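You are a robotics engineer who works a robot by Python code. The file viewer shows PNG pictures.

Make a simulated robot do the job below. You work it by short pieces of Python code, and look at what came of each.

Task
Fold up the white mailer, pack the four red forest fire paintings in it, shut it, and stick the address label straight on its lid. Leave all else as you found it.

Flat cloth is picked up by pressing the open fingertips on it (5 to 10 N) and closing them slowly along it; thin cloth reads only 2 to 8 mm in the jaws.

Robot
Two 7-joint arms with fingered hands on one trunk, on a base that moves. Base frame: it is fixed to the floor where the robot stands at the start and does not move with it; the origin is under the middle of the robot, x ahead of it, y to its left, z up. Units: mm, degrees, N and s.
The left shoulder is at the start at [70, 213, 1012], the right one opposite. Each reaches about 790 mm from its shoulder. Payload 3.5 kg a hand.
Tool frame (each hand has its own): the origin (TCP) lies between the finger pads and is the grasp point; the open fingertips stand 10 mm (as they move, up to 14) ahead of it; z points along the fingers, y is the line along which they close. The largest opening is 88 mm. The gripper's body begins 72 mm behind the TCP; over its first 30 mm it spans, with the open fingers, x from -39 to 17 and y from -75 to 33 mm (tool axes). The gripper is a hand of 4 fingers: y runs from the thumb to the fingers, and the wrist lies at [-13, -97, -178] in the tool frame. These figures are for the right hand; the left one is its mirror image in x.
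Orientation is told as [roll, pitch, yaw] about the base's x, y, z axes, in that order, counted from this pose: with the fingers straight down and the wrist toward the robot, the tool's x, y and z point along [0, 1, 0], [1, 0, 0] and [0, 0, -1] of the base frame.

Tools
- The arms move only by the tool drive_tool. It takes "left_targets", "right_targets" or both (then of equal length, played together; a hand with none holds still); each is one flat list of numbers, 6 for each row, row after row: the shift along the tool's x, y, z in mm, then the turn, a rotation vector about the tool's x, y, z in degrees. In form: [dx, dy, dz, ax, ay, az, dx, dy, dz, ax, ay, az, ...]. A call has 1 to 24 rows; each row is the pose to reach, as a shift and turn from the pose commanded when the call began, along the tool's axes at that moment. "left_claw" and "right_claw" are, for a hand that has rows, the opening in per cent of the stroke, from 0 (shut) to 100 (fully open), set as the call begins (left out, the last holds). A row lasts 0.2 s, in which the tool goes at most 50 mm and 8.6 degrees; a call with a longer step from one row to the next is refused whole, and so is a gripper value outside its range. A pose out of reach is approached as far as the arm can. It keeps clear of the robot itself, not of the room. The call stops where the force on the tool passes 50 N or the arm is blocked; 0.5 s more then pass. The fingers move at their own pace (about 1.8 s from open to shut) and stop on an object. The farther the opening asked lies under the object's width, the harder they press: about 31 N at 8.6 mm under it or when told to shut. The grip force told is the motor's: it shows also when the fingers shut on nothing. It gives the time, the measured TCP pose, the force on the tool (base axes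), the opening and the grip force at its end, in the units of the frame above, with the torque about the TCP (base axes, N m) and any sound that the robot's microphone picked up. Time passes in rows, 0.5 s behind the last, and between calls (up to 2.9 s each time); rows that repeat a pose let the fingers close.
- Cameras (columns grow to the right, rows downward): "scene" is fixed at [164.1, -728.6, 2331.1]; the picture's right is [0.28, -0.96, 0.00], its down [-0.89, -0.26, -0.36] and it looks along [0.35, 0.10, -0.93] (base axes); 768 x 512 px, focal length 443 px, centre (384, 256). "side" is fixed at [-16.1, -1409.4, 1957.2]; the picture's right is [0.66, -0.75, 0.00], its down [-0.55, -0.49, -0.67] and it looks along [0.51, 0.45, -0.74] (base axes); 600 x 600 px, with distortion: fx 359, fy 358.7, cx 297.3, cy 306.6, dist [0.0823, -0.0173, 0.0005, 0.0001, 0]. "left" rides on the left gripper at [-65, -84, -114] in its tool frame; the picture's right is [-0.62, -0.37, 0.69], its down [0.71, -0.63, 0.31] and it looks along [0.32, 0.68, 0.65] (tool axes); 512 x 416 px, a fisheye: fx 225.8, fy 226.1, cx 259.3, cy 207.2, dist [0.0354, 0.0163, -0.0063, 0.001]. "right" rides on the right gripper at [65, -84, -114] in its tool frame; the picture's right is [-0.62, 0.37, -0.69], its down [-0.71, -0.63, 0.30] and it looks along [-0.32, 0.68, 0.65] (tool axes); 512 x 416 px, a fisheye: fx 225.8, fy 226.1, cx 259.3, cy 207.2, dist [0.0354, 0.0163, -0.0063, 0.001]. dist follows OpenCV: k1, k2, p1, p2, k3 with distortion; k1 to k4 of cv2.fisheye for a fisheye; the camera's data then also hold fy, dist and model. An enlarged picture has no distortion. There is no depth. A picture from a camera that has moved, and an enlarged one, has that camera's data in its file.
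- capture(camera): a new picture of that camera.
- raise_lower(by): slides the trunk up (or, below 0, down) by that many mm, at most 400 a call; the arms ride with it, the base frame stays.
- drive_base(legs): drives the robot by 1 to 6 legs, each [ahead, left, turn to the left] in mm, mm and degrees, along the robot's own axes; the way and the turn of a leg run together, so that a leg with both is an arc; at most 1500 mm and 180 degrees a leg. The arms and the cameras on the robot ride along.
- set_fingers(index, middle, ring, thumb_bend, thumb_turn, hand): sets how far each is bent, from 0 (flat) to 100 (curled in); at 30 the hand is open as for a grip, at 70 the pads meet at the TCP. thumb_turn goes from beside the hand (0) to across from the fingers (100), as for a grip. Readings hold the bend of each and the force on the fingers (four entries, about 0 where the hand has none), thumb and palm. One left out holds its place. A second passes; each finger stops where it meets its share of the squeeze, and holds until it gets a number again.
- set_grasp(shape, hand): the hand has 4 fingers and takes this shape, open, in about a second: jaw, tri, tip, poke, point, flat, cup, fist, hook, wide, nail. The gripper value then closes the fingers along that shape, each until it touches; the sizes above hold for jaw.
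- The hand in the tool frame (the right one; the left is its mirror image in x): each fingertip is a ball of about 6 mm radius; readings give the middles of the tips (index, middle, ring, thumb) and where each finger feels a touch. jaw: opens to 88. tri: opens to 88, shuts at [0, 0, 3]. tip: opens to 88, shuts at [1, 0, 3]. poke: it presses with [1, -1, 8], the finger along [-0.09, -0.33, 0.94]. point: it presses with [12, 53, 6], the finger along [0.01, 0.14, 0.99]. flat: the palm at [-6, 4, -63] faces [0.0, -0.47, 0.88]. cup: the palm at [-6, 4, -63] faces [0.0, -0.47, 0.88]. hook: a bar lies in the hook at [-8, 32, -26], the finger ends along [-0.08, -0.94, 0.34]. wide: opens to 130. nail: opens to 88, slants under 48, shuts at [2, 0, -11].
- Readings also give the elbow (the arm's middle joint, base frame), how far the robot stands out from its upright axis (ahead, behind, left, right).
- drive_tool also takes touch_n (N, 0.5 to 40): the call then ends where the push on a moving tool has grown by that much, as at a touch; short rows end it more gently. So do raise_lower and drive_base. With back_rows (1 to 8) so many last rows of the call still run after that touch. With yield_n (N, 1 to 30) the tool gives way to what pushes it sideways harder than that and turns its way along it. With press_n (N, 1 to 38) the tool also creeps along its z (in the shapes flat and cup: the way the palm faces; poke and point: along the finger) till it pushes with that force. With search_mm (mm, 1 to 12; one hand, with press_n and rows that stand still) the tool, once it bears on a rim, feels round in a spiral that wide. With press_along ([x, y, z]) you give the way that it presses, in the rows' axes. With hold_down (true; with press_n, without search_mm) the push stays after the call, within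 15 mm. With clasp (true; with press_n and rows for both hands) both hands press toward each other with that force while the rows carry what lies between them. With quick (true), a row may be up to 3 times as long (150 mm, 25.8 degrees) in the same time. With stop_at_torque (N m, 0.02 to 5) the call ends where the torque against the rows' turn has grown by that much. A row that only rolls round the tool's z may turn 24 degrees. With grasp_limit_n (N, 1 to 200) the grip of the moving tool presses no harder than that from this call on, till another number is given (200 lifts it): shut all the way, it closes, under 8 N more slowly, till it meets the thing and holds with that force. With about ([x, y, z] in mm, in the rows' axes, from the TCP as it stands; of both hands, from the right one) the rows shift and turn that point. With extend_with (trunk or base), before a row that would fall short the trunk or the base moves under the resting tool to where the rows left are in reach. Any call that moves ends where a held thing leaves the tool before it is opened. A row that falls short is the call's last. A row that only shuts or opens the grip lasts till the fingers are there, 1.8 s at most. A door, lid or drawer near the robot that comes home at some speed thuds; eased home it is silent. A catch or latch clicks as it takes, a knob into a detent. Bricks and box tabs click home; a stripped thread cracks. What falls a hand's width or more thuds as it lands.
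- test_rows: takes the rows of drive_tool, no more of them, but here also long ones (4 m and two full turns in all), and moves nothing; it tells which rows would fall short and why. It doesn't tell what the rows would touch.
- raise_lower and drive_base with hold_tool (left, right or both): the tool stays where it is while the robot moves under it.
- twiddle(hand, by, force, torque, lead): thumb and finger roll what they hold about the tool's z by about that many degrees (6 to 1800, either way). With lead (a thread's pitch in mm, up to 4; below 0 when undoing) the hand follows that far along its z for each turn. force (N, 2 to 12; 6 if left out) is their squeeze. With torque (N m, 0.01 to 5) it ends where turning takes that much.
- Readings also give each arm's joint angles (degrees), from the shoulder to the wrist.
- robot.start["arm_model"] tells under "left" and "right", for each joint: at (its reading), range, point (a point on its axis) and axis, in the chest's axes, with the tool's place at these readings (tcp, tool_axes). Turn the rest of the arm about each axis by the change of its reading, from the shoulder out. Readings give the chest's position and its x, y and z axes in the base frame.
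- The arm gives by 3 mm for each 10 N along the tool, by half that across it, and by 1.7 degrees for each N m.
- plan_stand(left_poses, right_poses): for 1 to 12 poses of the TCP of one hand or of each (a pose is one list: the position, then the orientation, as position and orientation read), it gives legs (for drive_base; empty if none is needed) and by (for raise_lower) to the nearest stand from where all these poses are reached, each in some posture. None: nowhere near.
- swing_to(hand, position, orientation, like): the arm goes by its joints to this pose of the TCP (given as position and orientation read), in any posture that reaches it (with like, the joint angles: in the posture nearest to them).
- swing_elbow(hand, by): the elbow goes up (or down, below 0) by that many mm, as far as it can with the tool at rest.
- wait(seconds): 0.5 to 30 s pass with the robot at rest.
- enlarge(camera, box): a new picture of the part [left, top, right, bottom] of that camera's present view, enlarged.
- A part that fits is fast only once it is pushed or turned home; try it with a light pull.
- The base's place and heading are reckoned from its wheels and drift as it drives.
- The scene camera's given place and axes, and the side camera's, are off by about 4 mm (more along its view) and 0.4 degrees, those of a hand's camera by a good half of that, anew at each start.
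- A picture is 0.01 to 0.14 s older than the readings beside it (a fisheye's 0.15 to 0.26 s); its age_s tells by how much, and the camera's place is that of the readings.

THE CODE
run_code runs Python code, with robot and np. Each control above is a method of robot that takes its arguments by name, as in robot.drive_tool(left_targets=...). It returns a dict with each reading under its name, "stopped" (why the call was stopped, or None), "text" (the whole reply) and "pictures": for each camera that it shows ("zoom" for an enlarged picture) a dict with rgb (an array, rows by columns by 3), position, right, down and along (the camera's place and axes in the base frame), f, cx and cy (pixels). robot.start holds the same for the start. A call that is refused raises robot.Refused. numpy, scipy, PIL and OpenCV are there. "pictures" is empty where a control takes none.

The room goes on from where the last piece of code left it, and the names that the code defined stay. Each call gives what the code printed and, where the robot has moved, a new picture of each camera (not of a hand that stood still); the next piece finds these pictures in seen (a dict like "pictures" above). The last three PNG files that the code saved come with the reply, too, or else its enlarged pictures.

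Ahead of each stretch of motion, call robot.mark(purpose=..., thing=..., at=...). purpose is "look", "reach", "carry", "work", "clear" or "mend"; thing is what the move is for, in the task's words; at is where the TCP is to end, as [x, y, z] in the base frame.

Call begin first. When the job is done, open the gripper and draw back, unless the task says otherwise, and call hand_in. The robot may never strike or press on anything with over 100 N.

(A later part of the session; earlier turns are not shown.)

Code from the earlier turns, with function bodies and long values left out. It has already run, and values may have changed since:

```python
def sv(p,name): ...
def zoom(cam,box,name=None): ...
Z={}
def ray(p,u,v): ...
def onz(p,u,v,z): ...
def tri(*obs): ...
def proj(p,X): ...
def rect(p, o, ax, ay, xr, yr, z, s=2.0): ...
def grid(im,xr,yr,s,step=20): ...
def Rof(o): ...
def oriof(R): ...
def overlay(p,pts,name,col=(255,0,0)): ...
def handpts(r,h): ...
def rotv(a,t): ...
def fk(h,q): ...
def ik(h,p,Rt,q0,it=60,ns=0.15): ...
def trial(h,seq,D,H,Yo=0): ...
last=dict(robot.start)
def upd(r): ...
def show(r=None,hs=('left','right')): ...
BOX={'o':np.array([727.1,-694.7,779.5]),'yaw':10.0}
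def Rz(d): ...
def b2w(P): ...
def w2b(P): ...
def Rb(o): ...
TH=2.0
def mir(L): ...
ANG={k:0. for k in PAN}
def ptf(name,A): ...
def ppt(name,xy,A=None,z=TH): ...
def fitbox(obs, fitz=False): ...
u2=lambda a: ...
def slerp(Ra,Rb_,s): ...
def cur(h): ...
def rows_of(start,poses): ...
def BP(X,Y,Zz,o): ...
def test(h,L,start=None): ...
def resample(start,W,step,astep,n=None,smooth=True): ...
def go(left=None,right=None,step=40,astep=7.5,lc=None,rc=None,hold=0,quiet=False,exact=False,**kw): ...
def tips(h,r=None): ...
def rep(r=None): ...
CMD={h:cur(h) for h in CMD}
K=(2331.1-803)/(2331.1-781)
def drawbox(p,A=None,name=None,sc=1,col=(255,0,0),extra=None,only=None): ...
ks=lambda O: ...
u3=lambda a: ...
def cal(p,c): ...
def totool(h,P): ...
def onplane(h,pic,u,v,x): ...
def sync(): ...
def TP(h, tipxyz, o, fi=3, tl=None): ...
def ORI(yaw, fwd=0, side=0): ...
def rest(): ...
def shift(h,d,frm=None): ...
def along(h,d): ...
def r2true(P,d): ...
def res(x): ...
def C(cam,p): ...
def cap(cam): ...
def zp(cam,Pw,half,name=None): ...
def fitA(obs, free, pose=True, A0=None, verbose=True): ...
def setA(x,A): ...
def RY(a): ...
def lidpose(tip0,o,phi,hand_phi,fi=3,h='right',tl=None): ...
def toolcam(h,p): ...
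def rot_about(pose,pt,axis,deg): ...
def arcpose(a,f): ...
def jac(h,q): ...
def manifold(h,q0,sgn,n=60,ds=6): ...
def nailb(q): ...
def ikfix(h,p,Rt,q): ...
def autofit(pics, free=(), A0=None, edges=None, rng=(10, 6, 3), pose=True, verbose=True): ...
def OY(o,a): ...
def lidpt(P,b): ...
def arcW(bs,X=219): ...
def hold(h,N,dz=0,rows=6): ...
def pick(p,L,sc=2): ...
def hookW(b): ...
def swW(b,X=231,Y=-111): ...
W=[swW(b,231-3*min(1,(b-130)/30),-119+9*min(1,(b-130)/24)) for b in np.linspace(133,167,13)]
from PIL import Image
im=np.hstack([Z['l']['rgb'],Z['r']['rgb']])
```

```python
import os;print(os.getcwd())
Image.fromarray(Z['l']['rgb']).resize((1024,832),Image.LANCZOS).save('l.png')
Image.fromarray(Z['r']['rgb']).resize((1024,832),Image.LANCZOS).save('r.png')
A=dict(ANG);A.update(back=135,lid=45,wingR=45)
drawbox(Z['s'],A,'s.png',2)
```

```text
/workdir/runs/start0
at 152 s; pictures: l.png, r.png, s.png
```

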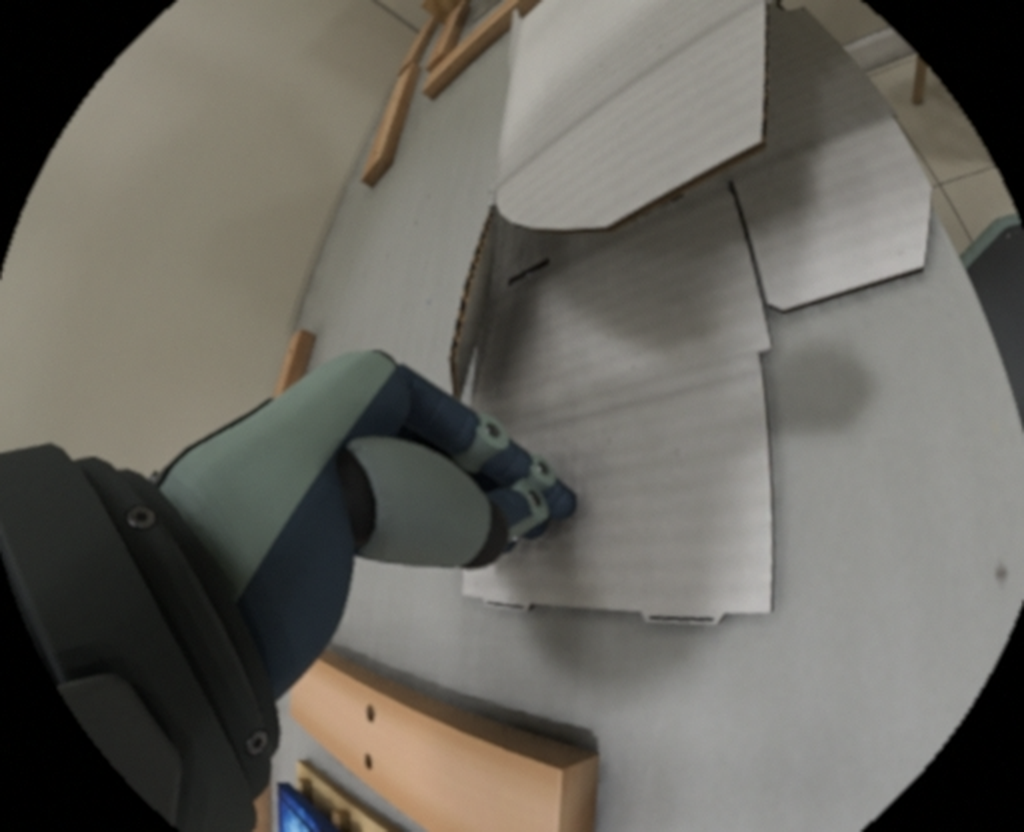

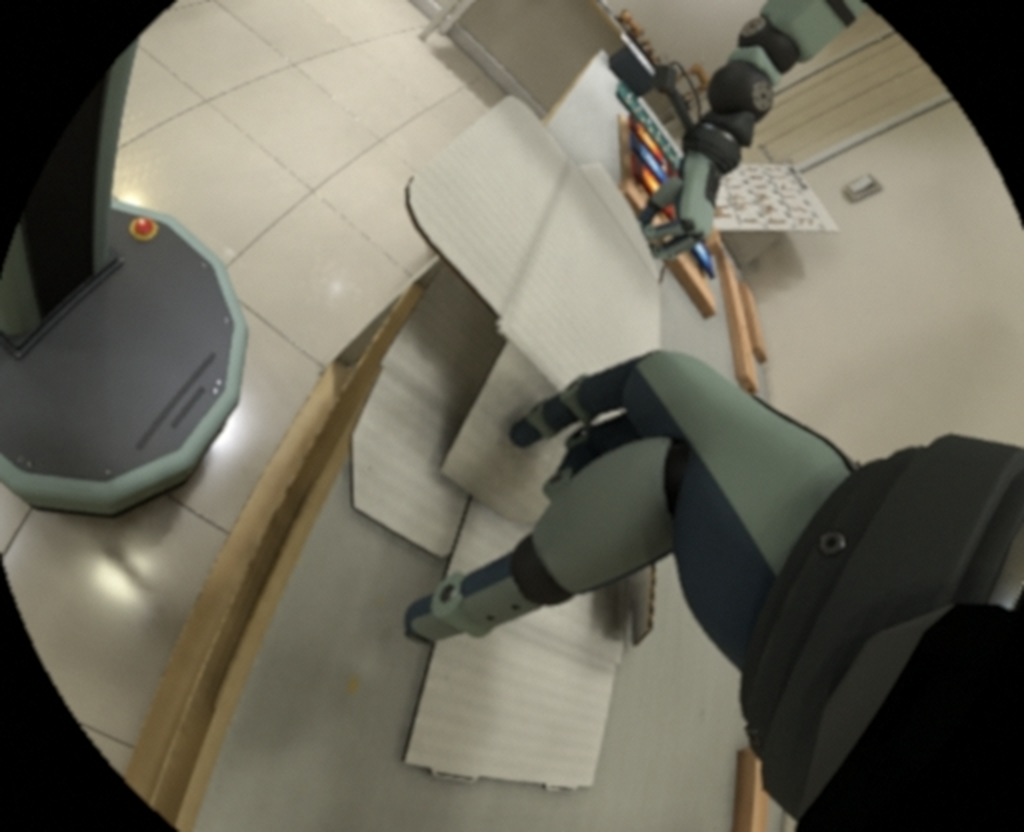

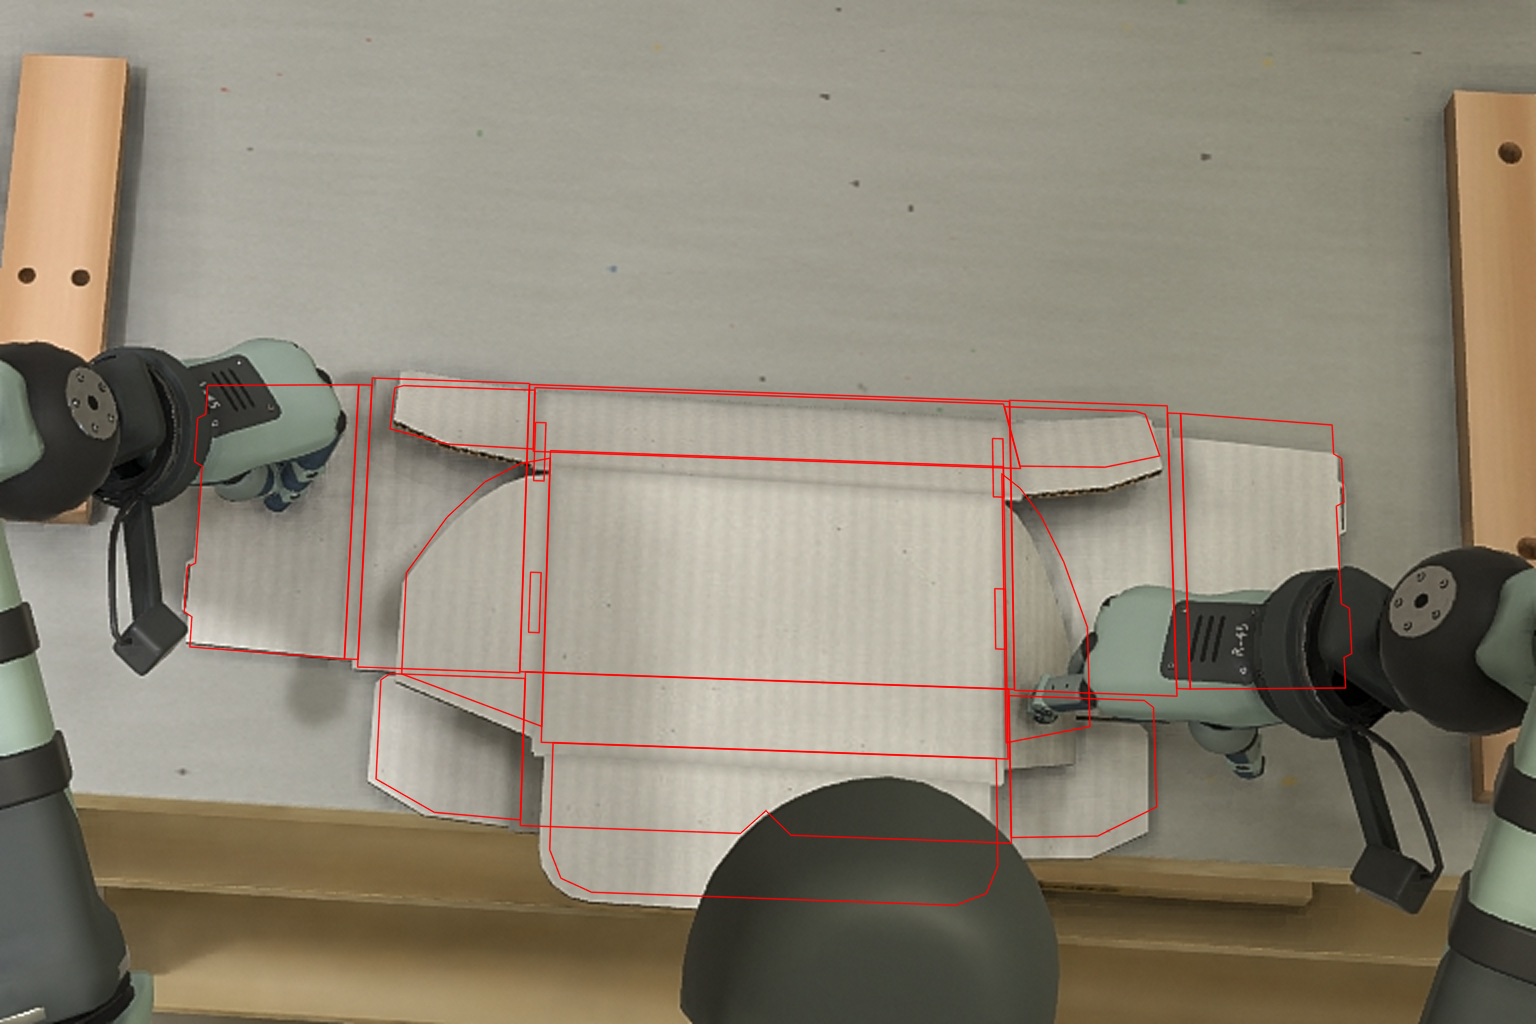

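```python
def pk(p,L,sc=2): return [(p,(u+.5)/sc-.5,(v+.5)/sc-.5,pn,(xy[0]/K,xy[1]/K)) for u,v,pn,xy in L]
obs=pk(Z['s'],[(186,643,'inL',(-61.1,251.4)),(352,668,'outL',(-67.5,177.9)),(1337,454,'inR',(61.1,-251.4)),(369,783,'feL',(-117.3,167.6)),(424,815,'feL',(-131.1,142)),(1148,832,'feR',(-117.3,-167.6)),(1093,857,'feR',(-131.1,-142)),
(548,473,'lid',(135.5,97.6)),(1004,500,'lid',(135.5,-97.6)),(532,752,'lid',(265.7,97.6)),(1003,784,'lid',(265.7,-97.6)),(402,373,'beL',(72.9,167.6)),(394,424,'beL',(117.3,167.6)),(1148,418,'beR',(72.9,-167.6)),(1161,470,'beR',(117.3,-167.6)),(397,681,'wingL',(238,157.2)),(402,577,'wingL',(193.2,157.2)),(1074,763,'wingR',(238,-157.2))])
obs+=pk(Z['r'],[(497,328,'lid',(265.7,-97.6)),(443,470,'wingR',(238,-157.2)),(352,510,'feR',(-117.3,-167.6)),(406,762,'inR',(-61.1,-251.4)),(593,785,'inR',(61.1,-251.4))])
obs+=pk(Z['l'],[(765,148,'wingL',(238,157.2)),(610,228,'wingL',(193.2,157.2)),(772,611,'inL',(-61.1,251.4)),(463,596,'inL',(61.1,251.4)),(923,270,'feL',(-117.3,167.6)),(769,348,'outL',(-67.5,177.9))])
np.set_printoptions(precision=1,suppress=True,linewidth=200)
x,A1=fitA(obs,['back','lid','wingL','wingR','beL','beR'],A0=A)
B0=dict(BOX);print(BOX)
setA(x,A1)
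drawbox(Z['s'],A1,'s.png',2);drawbox(Z['l'],A1,'l.png',2);drawbox(Z['r'],A1,'r.png',2,extra=handpts(last,'right'));
```

```text
pose [ 706.4 -725.9   12.1] angles {'back': 140.0, 'lid': 35.9, 'wingL': -1.7, 'wingR': 50.2, 'beL': -8.8, 'beR': -8.4} 
res [-0.1  1.2  0.4  0.8 -0.4 -1.2 -0.3 -0.2  0.7  1.   0.6 -0.9 -1.5  0.3  0.8 -1.  -0.7 -1.   0.5  1.6 -0.4  0.2 -1.1  0.4 -0.5 -0.7  0.9  0.5  0.4 -0.5 -0.8  1.   0.2  3.2  0.3  0.2  0.3 -0.8 -1.3
 -0.2  0.6 -1.5 -1.   1.9  0.2  3.  -1.1 -0.3 -1.3  1.1 -0.7  1.2 -1.1  0.5 -0.6 -0.4 -0.5  0. ]
{'o': array([ 712.5, -724.5,  799.8]), 'yaw': 13.588368221773177}
at 152 s; pictures: s.png, l.png, r.png
```

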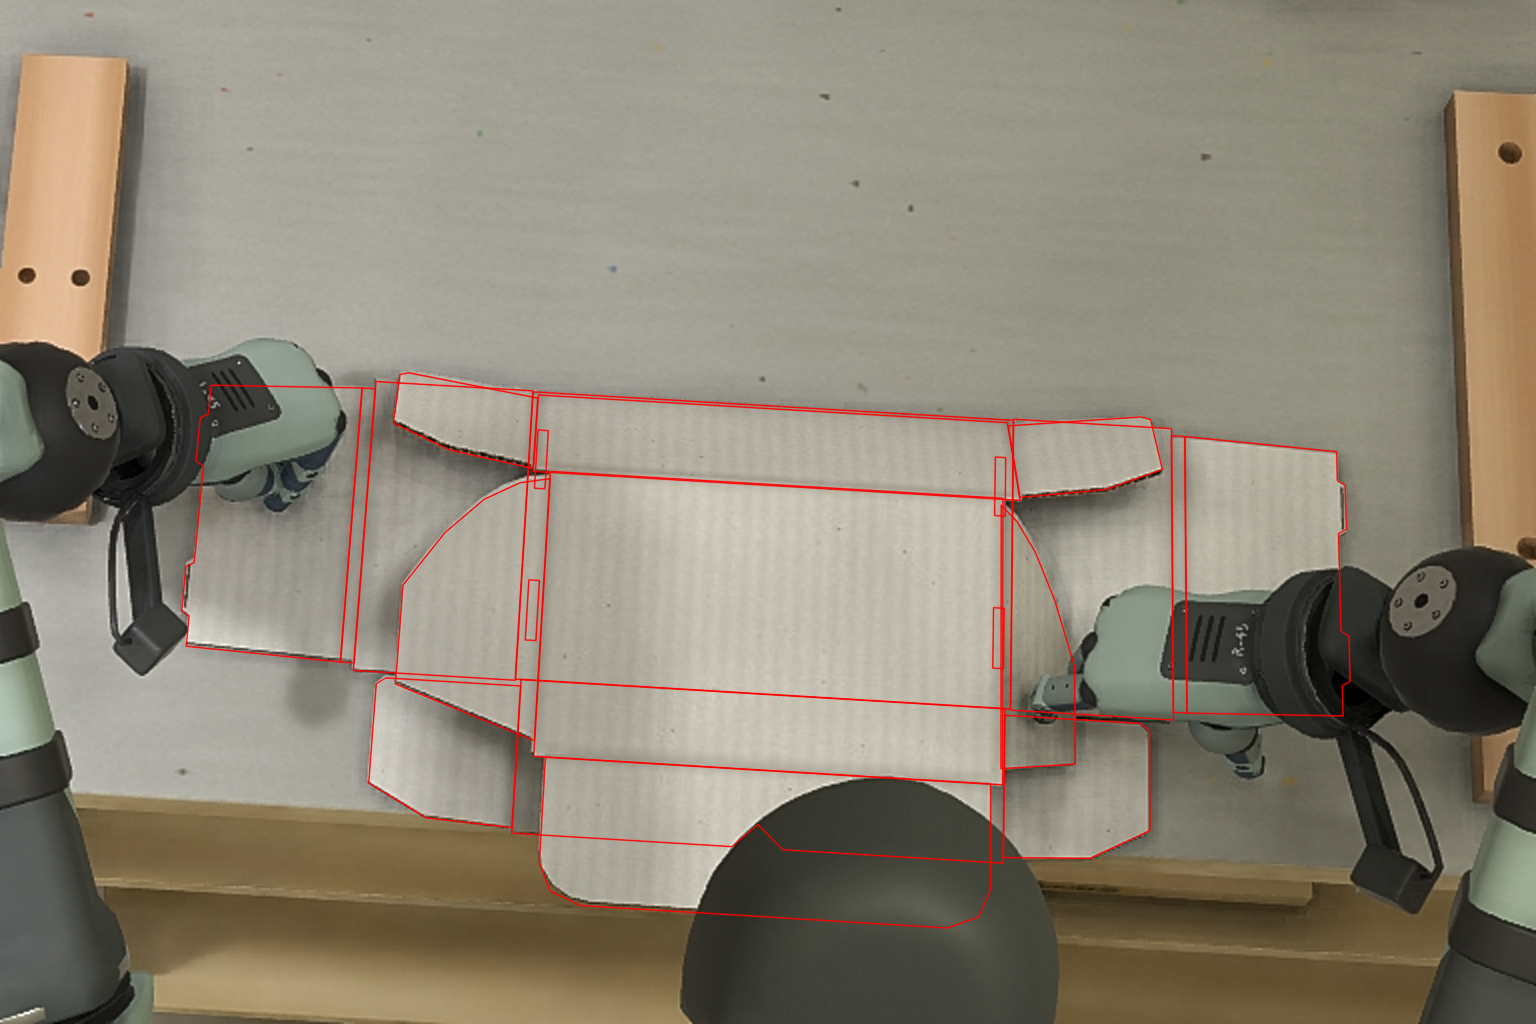

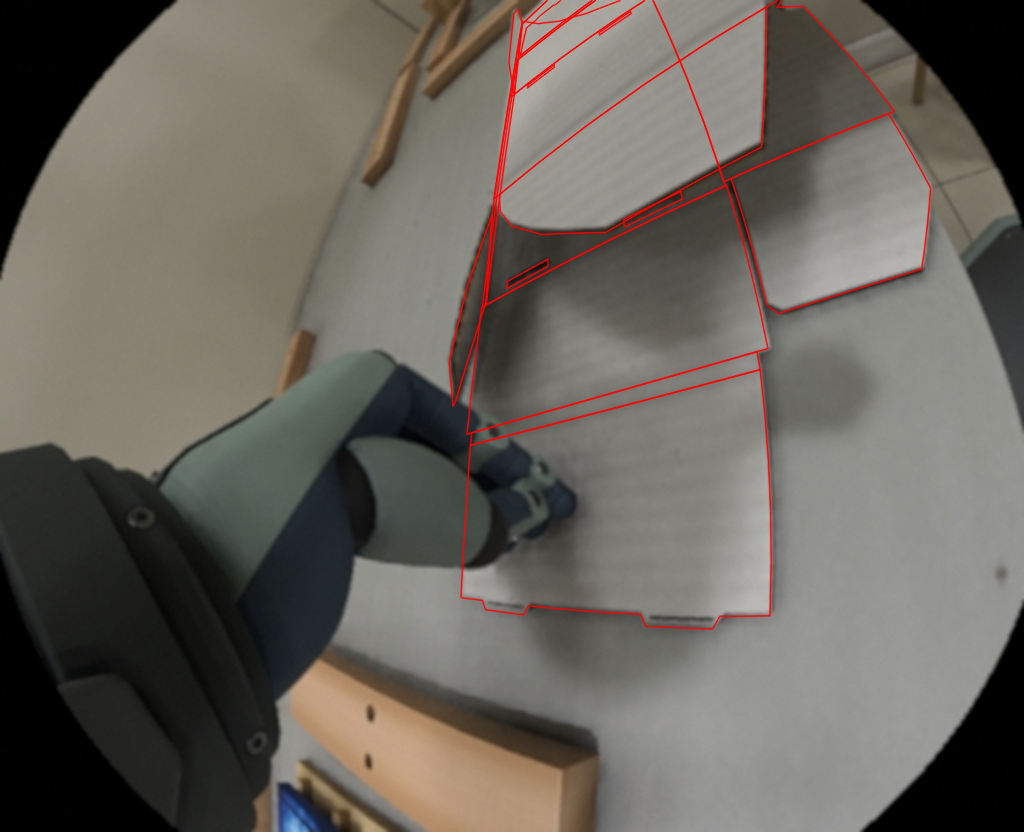

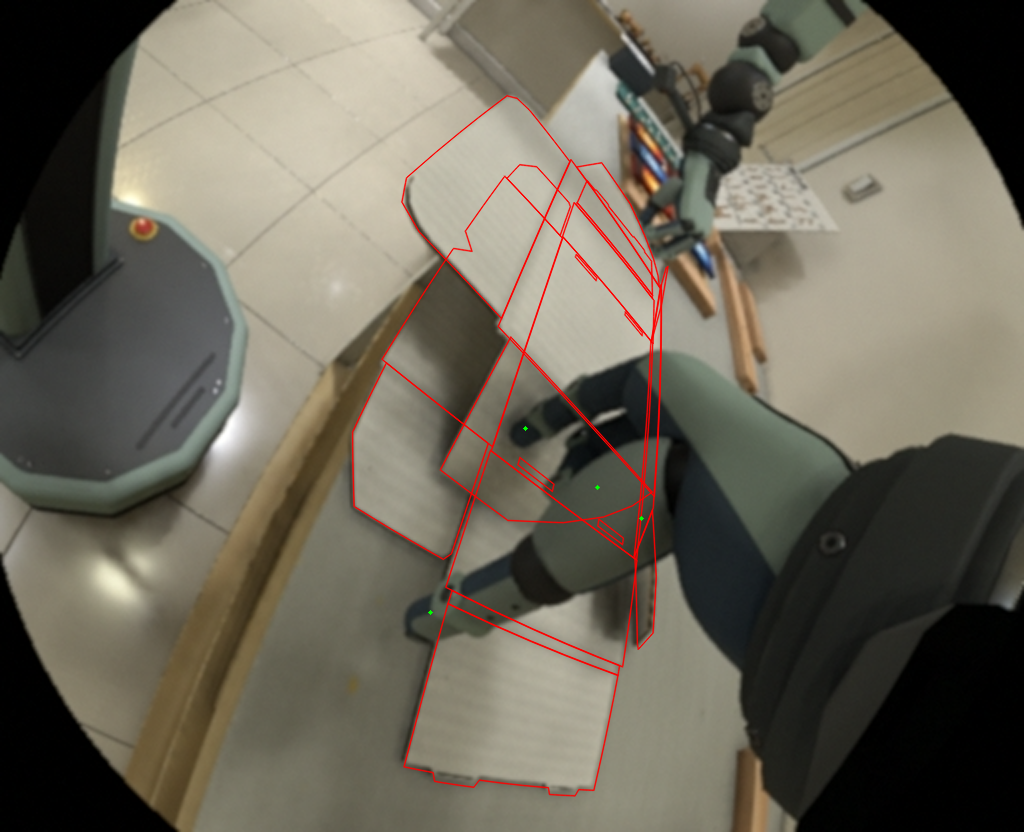

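```python
rep(); print(tips('right')); print(last['right_fingertips'])
def toflat(name,P,A=None):
    R,t=ptf(name,A or ANG);return (np.atleast_2d(P)-t)@R
print(toflat('wingR',tips('right')[0]), TH)
print('cmd tip',w2b(CMD['right'][0]+CMD['right'][1]@np.array(last['right_fingertips'][0])))
for s in np.linspace(0,1.2,7):
    A=dict(ANG);A.update(back=140-68*s,lid=36-23*s,wingR=50-19*min(1,4*s))
    print(round(s,1),A['back']+A['lid'],ppt('wingR',[236,-116],A,-7))
```

```text
t 147.8 stopped: None ["right joints allow a turn about the tool's z of: [60.0, -90.0]"]
  left [  8.  216.3  10.7] [  0.6  -0.  -53.9] F [-0.2  3.7 24.2] w 0.0 ff [0.0, 0.1, 0.1, 0.0, 0.0, 0.1] q [120  19  -9 111 -34   4 -72] dcmd [0. 0. 0.]
  right [ -87.5 -151.2   45.6] [-0.4 -0.7 78.5] F [ 2.7 -5.5  9.4] w 70.3 ff [9.8, 0.0, 0.1, 0.0, 0.1, 0.0] q [126   9 -15 124 -45  -5 -94] dcmd [0. 0. 0.]
[[ -80.9 -118.1   41.9]
 [ -81.2 -156.6   83.7]
 [ -68.3 -161.9   91.3]
 [ -97.1 -199.7   43.7]]
[[0.2, 33.7, 4.1], [-7.4, -3.5, -38.1], [-21.2, -6.0, -45.7], [-0.2, -49.5, 1.2]]
[[ 230.5 -118.3   -8.5]] 2.0
cmd tip [ -80.9 -118.1   41.9]
0.0 176.0 [[ -86.3 -115.6   43.1]]
0.2 157.8 [[ -68.1 -117.3   90.5]]
0.4 139.6 [[ -37.7 -117.5  127.3]]
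0.6 121.4 [[   1.5 -117.5  153. ]]
0.8 103.19999999999999 [[  46.8 -117.5  166.5]]
1.0 85.00000000000001 [[  94.3 -117.5  166.5]]
1.2 66.80000000000001 [[ 140.1 -117.5  152.7]]
at 152 s; pictures: none, as the robot has not moved
```

```python
def relW(s):
    A=dict(ANG);A.update(back=140-68*s,lid=36-23*s,wingR=50-19*min(1,4*s))
    b=A['back']+A['lid'];s1=np.clip((b-47)/70,0,1);s2=np.clip((b-80)/80,0,1)
    P=ppt('wingR',[230.5,-114],A,-7.5)[0]
    return TP('right',P,ORI(15+63*s2,-26*(1-s1),0),tl=[-0.5,47-8*max(0,1-s/0.15),2.7])
W=[relW(s) for s in np.linspace(0.08,1.12,12)]
for w in W: print(w2b(w[0]),oriof(Rz(-BOX['yaw'])@w[1]))
test('right',W)
robot.mark(purpose='work',thing='back wall of the mailer',at=W[-1][0].tolist())
r=go(right=W,step=24)
rest()
print(tips('right'))
Z['s']=zp('scene',b2w([0,0,60]),62,'s.png');Z['r']=cap('right');Z['l']=cap('left')
A=dict(ANG);A.update(back=72,lid=13,wingR=31,beL=0,beR=0)
drawbox(Z['s'],A,'s.png',2);drawbox(Z['l'],A,'l.png',2);drawbox(Z['r'],A,'r.png',2,extra=handpts(last,'right'));
```

```text
[ -84.7 -157.5   65.9] [ 0.  0. 78.]
[ -75.8 -161.7   87.1] [ 0.  0. 78.]
[ -68.5 -160.4  106.3] [ 0.   0.  71.3]
[ -59.3 -158.3  122. ] [ 0.   0.  64.5]
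[ -47.7 -155.5  135.7] [ 0.   0.  57.8]
[ -34.  -152.2  147. ] [ 0.  0. 51.]
[ -18.4 -148.5  155.8] [ 0.   0.  44.2]
[  -1.1 -144.1  164.5] [-0.   3.2 37.4]
[  17.6 -139.3  170.2] [ 0.   6.4 30.7]
[  37.3 -134.2  173. ] [-0.   9.6 23.9]
[  57.7 -128.9  172.8] [ 0.  12.7 17.1]
[  79.1 -127.1  169.6] [ 0.  15.9 15. ]
right every row is in reach
t 156.8 stopped: None ["right joints allow a turn about the tool's z of: [10.0, -80.0]"]
  left [  7.5 214.6  11.2] [  0.3  -0.1 -53.7] F [-0.3  3.1 26. ] w 0.0 ff [0.0, 0.1, 0.0, 0.0, 0.0, 0.1] q [120  19  -9 111 -34   4 -72] dcmd [-0.5 -1.7  0.5]
  right [  78.6 -125.2  163.2] [-0.6 16.4 14.9] F [ 0.9  1.1 -0.5] w 82.9 ff [0.0, 0.1, 0.0, 0.1, 0.1, 0.0] q [141 -11  -2  98 -14 -22  -2] dcmd [-0.5  1.8 -6.4]
[[ 124.8 -112.8  148.2]
 [  88.9 -129.8  200.8]
 [  92.3 -143.2  208.9]
 [  33.7 -137.5  176.2]]
at 157 s; pictures: scene, right, side, s.png, l.png, r.png
```

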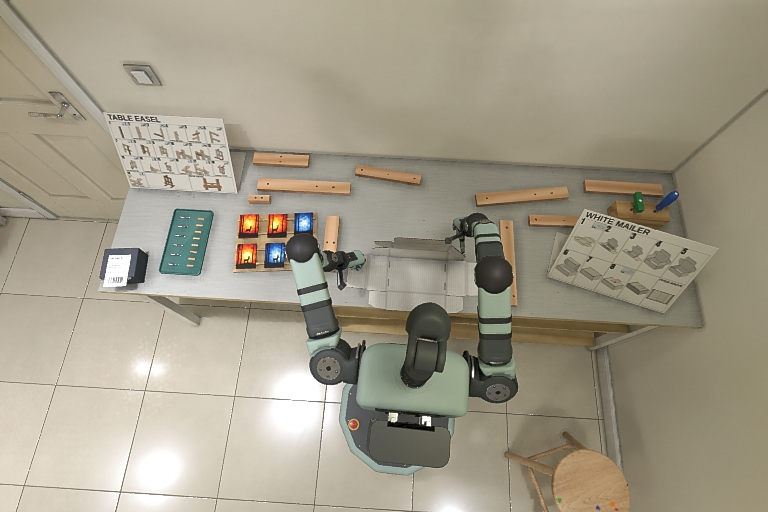

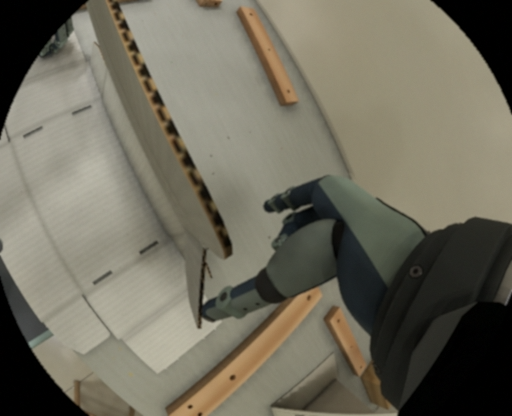

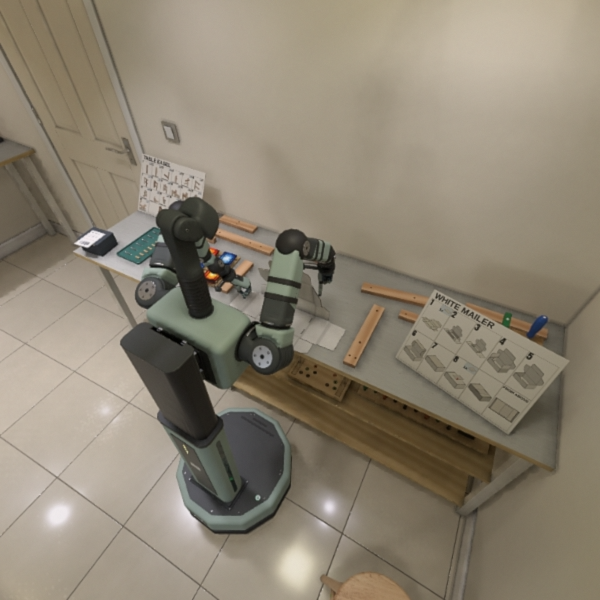

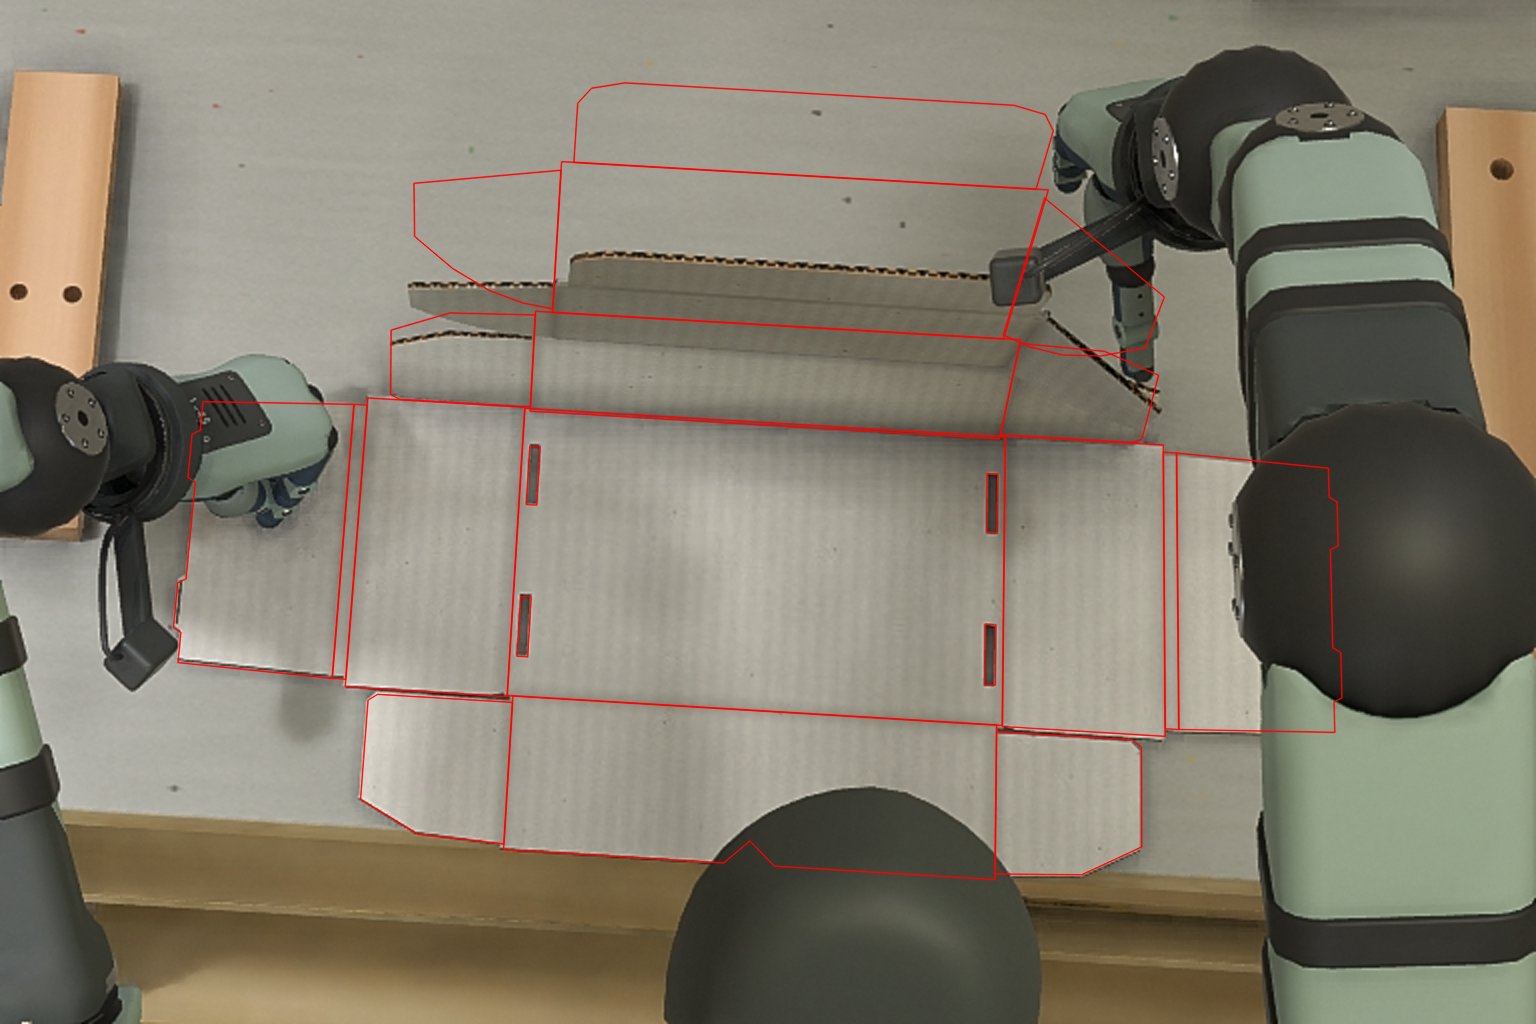

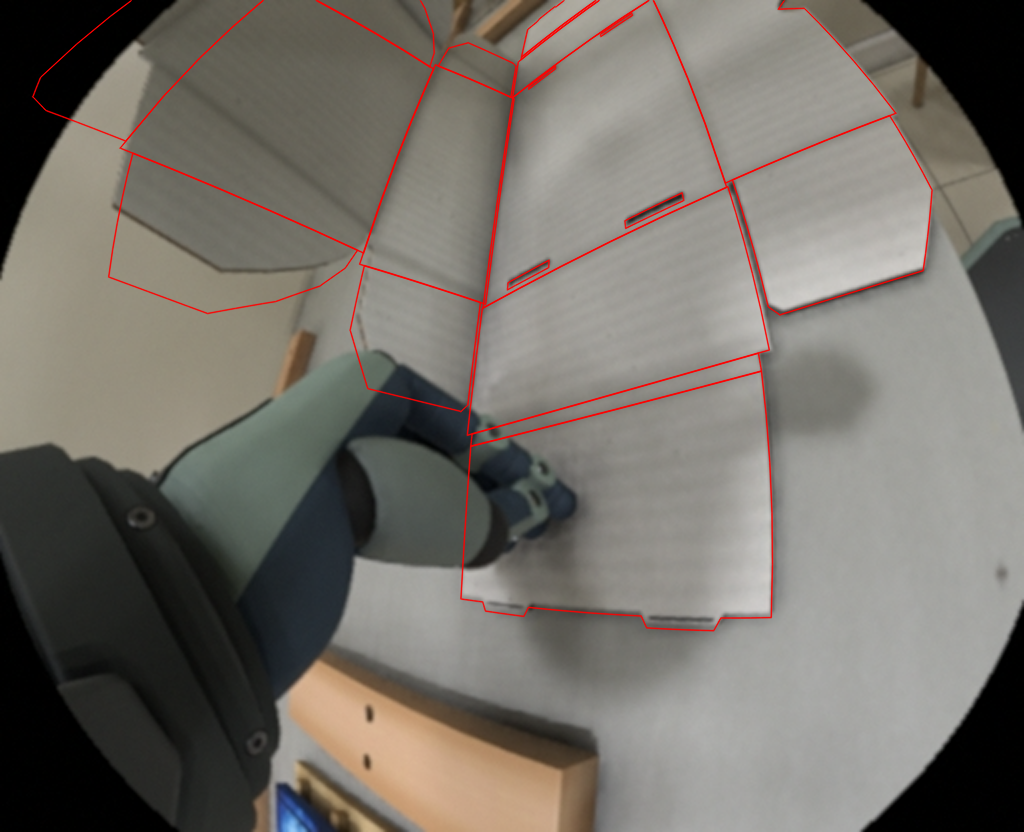

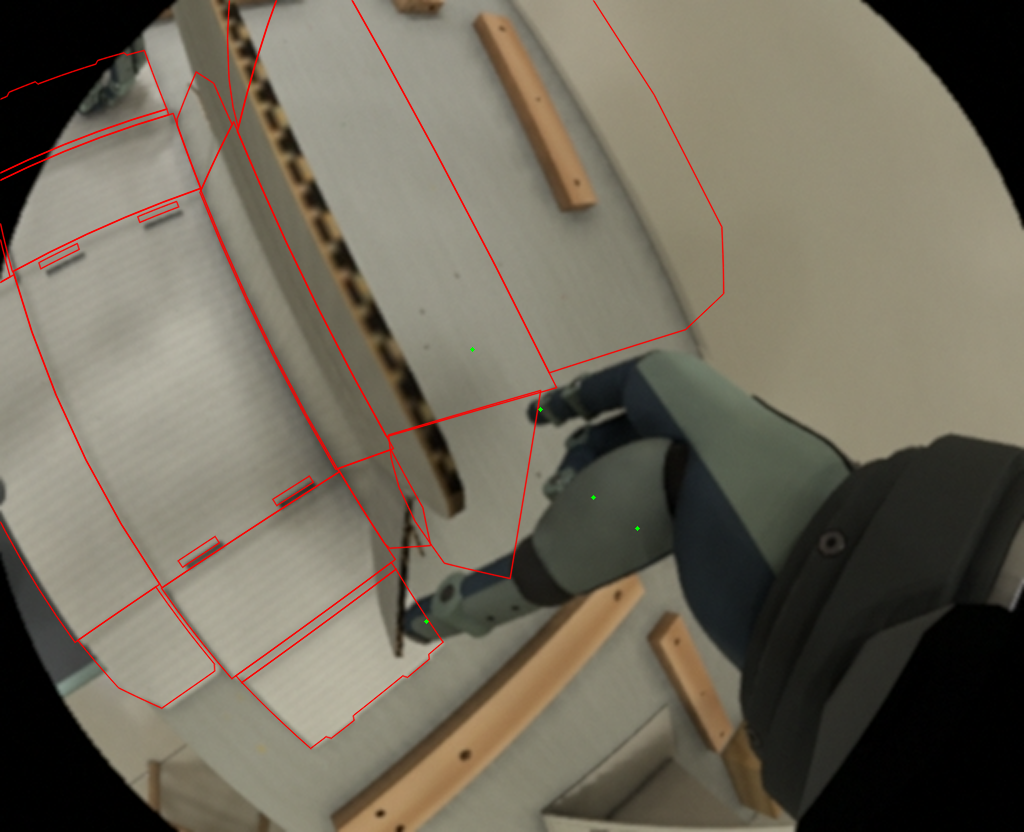

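```python
obs=pk(Z['s'],[(408,287,'wingL',(238,157.2)),(410,306,'wingL',(193.2,157.2)),(553,338,'lid',(135.5,97.6)),(1161,410,'wingR',(238,-157.2)),(1046,315,'wingR',(258.8,-97.6)),(391,344,'beL',(117.3,167.6)),(533,338,'beL',(133.1,105))])
obs+=pk(Z['l'],[(114,207,'wingL',(238,157.2)),(219,269,'wingL',(193.2,157.2))])
A=dict(ANG);A.update(back=80,lid=20,wingR=31,beL=0,beR=0)
x,A1=fitA(obs,['back','lid','wingL','wingR','beL'],A0=A,pose=False)
ANG.update(A1)
rest();print(tips('right'));print(toflat('wingR',tips('right')))
Z['r']=cap('right')
drawbox(Z['s'],A1,'s.png',2);drawbox(Z['l'],A1,'l.png',2);drawbox(Z['r'],A1,'r.png',2,extra=handpts(last,'right'));
```

```text
pose [ 706.4 -725.9   12.1] angles {'back': 83.1, 'lid': 20.0, 'wingL': 0.2, 'wingR': 31.7, 'beL': -2.0} 
res [-1.   0.5 -0.5  0.4 -1.  -0.3 -0.7 -0.5 -1.1  0.3 -0.7 -0.1  0.1  0.4 -2.1  0.3  0.2  2.1]
[[ 124.8 -112.8  148.2]
 [  88.9 -129.8  200.8]
 [  92.3 -143.2  208.9]
 [  33.7 -137.5  176.2]]
[[ 201.5  -75.7  -63.2]
 [ 260.9 -102.3  -52.6]
 [ 268.  -111.   -64. ]
 [ 249.3 -140.1   -6.2]]
at 157 s; pictures: s.png, l.png, r.png
```

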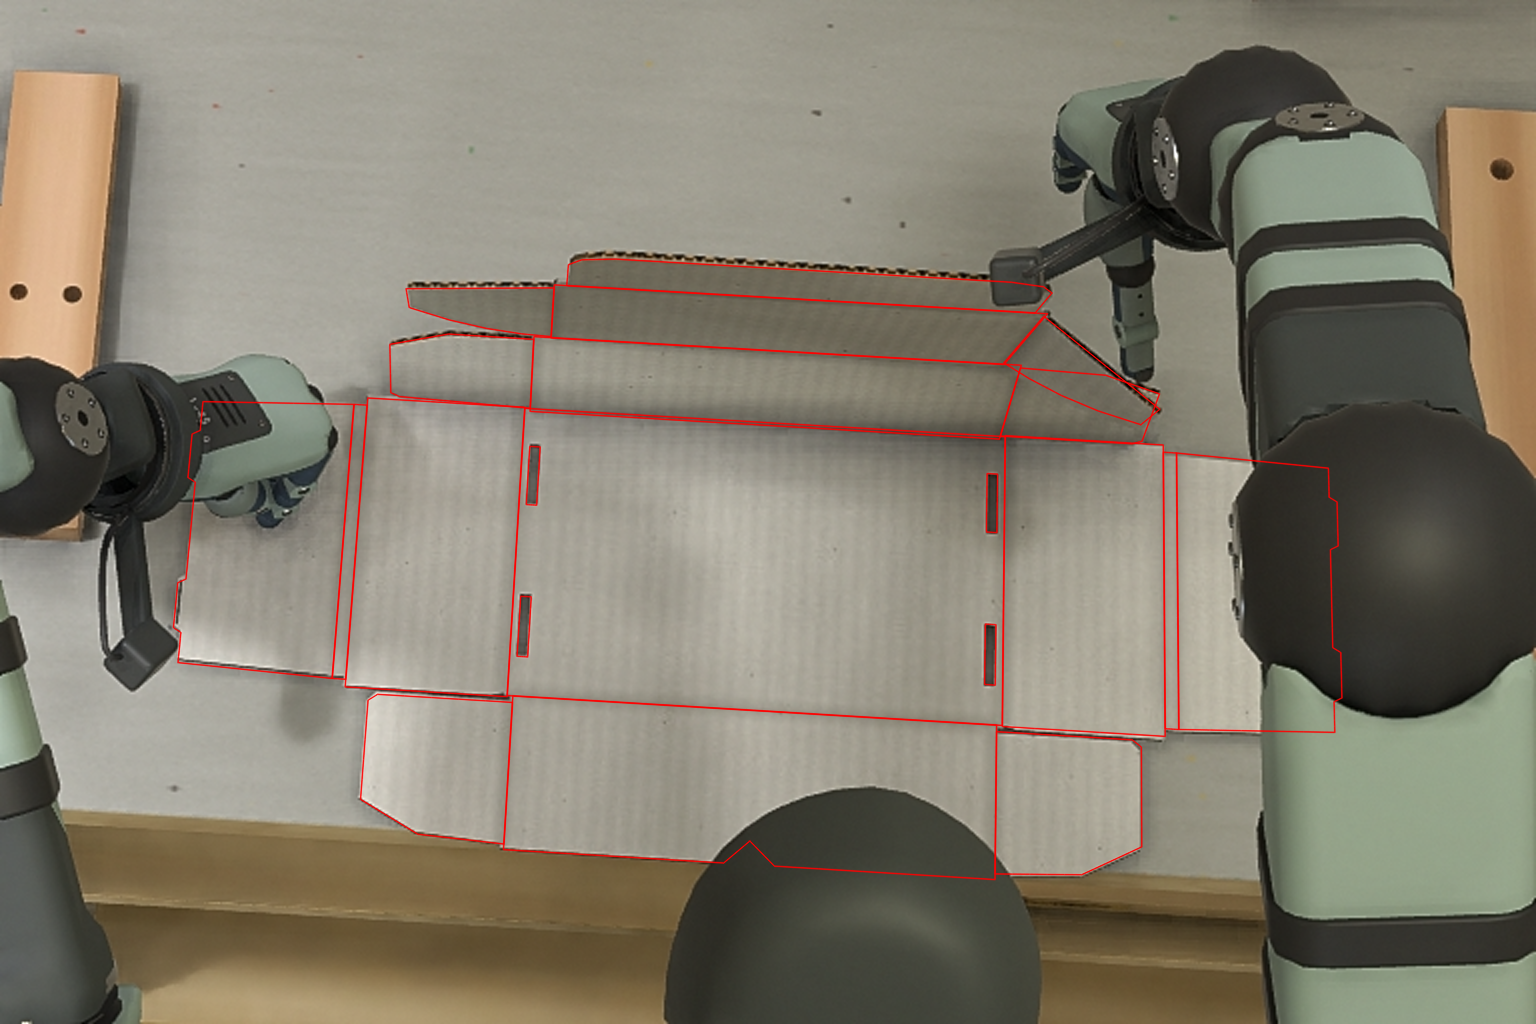

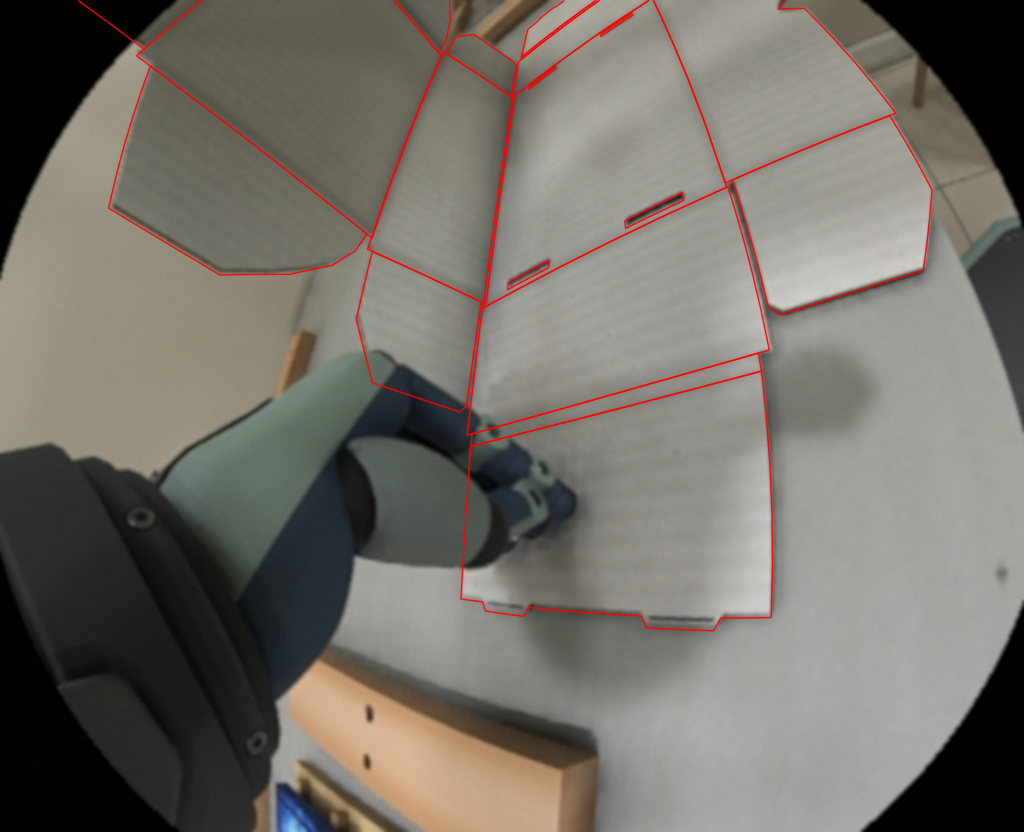

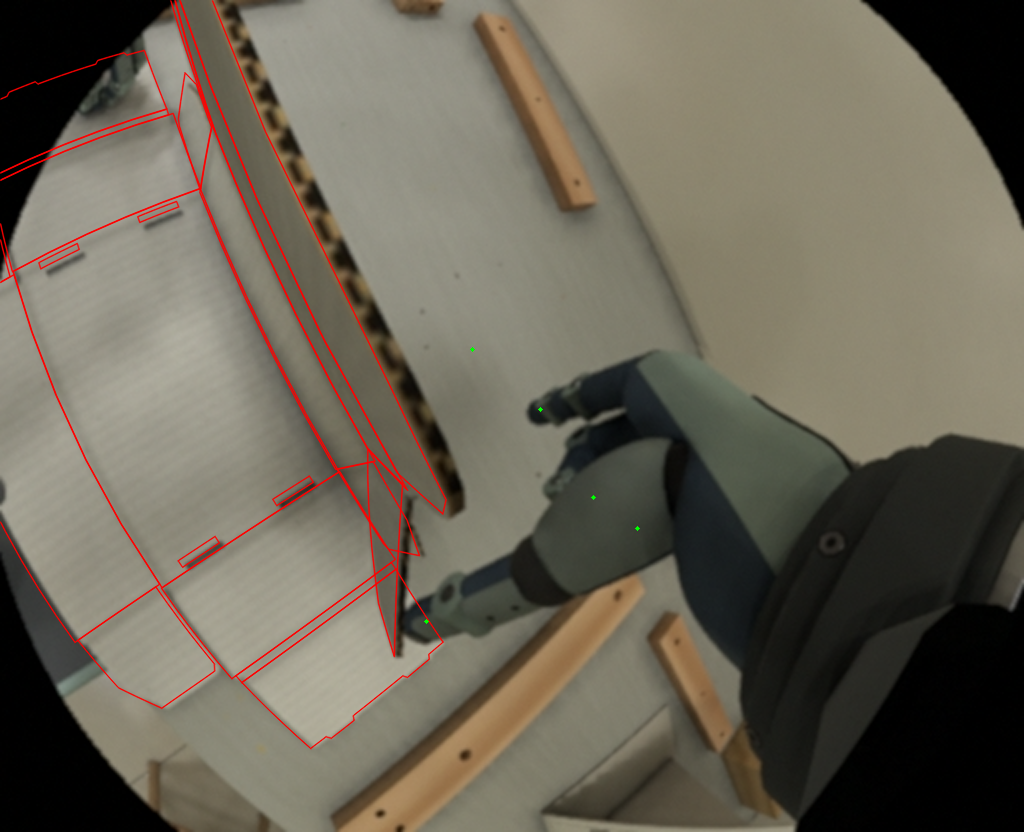

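```python
W=[BP(78,-127,181,ORI(13,-14)),BP(62,-129,190,ORI(6,-6)),BP(45,-130,192,ORI(0,0))]
test('right',W)
robot.mark(purpose='reach',thing='right lid wing of the mailer',at=W[-1][0].tolist())
r=go(right=W,step=20)
r=upd(robot.set_grasp(shape='jaw',hand='right'));rep(r)
rest();print(tips('right'))
Z['s']=zp('scene',b2w([0,0,60]),62,'s.png');Z['r']=cap('right');Z['l']=cap('left')
A=dict(ANG)
drawbox(Z['s'],A,'s.png',2);drawbox(Z['l'],A,'l.png',2);drawbox(Z['r'],A,'r.png',2,extra=handpts(last,'right'));
```

```text
right every row is in reach
t 158.2 stopped: None ["right joints allow a turn about the tool's z of: [10.0, -230.0]"]
  left [  7.5 214.6  11.2] [  0.3  -0.1 -53.7] F [-0.   2.3 25.8] w 0.0 ff [0.1, 0.1, 0.1, 0.0, 0.0, 0.0] q [120  19  -9 111 -34   4 -72] dcmd [-1.8 -1.1  0.8]
  right [  44.6 -130.4  193.5] [ 0.  -0.3  0.1] F [ 0.9 -1.1  0.7] w 82.9 ff [0.0, 0.1, 0.1, 0.2, 0.0, 0.0] q [155 -10   6 121  -1   4  10] dcmd [-0.4 -0.4  1.5]
t 159.1 stopped: None []
  left [  7.5 214.6  11.2] [  0.3  -0.1 -53.7] F [ 0.1  2.6 26.1] w 0.0 ff [0.1, 0.0, 0.0, 0.0, 0.0, 0.0] q [120  19  -9 111 -34   4 -72] dcmd [-1.8 -1.1  0.8]
  right [  44.6 -130.4  193.3] [ 0.  -0.1  0.3] F [ 0.3 -0.5 -0.2] w 77.8 ff [0.0, 0.0, 0.0, 0.0, 0.1, 0.0] q [155 -10   6 121  -1   4  10] dcmd [-0.4 -0.4  1.3]
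[[  95.3 -123.6  189.9]
 [  88.2 -137.6  188.5]
 [  88.8 -152.3  190.4]
 [  -4.4 -129.2  190.7]]
at 160 s; pictures: scene, right, side, s.png, l.png, r.png
```

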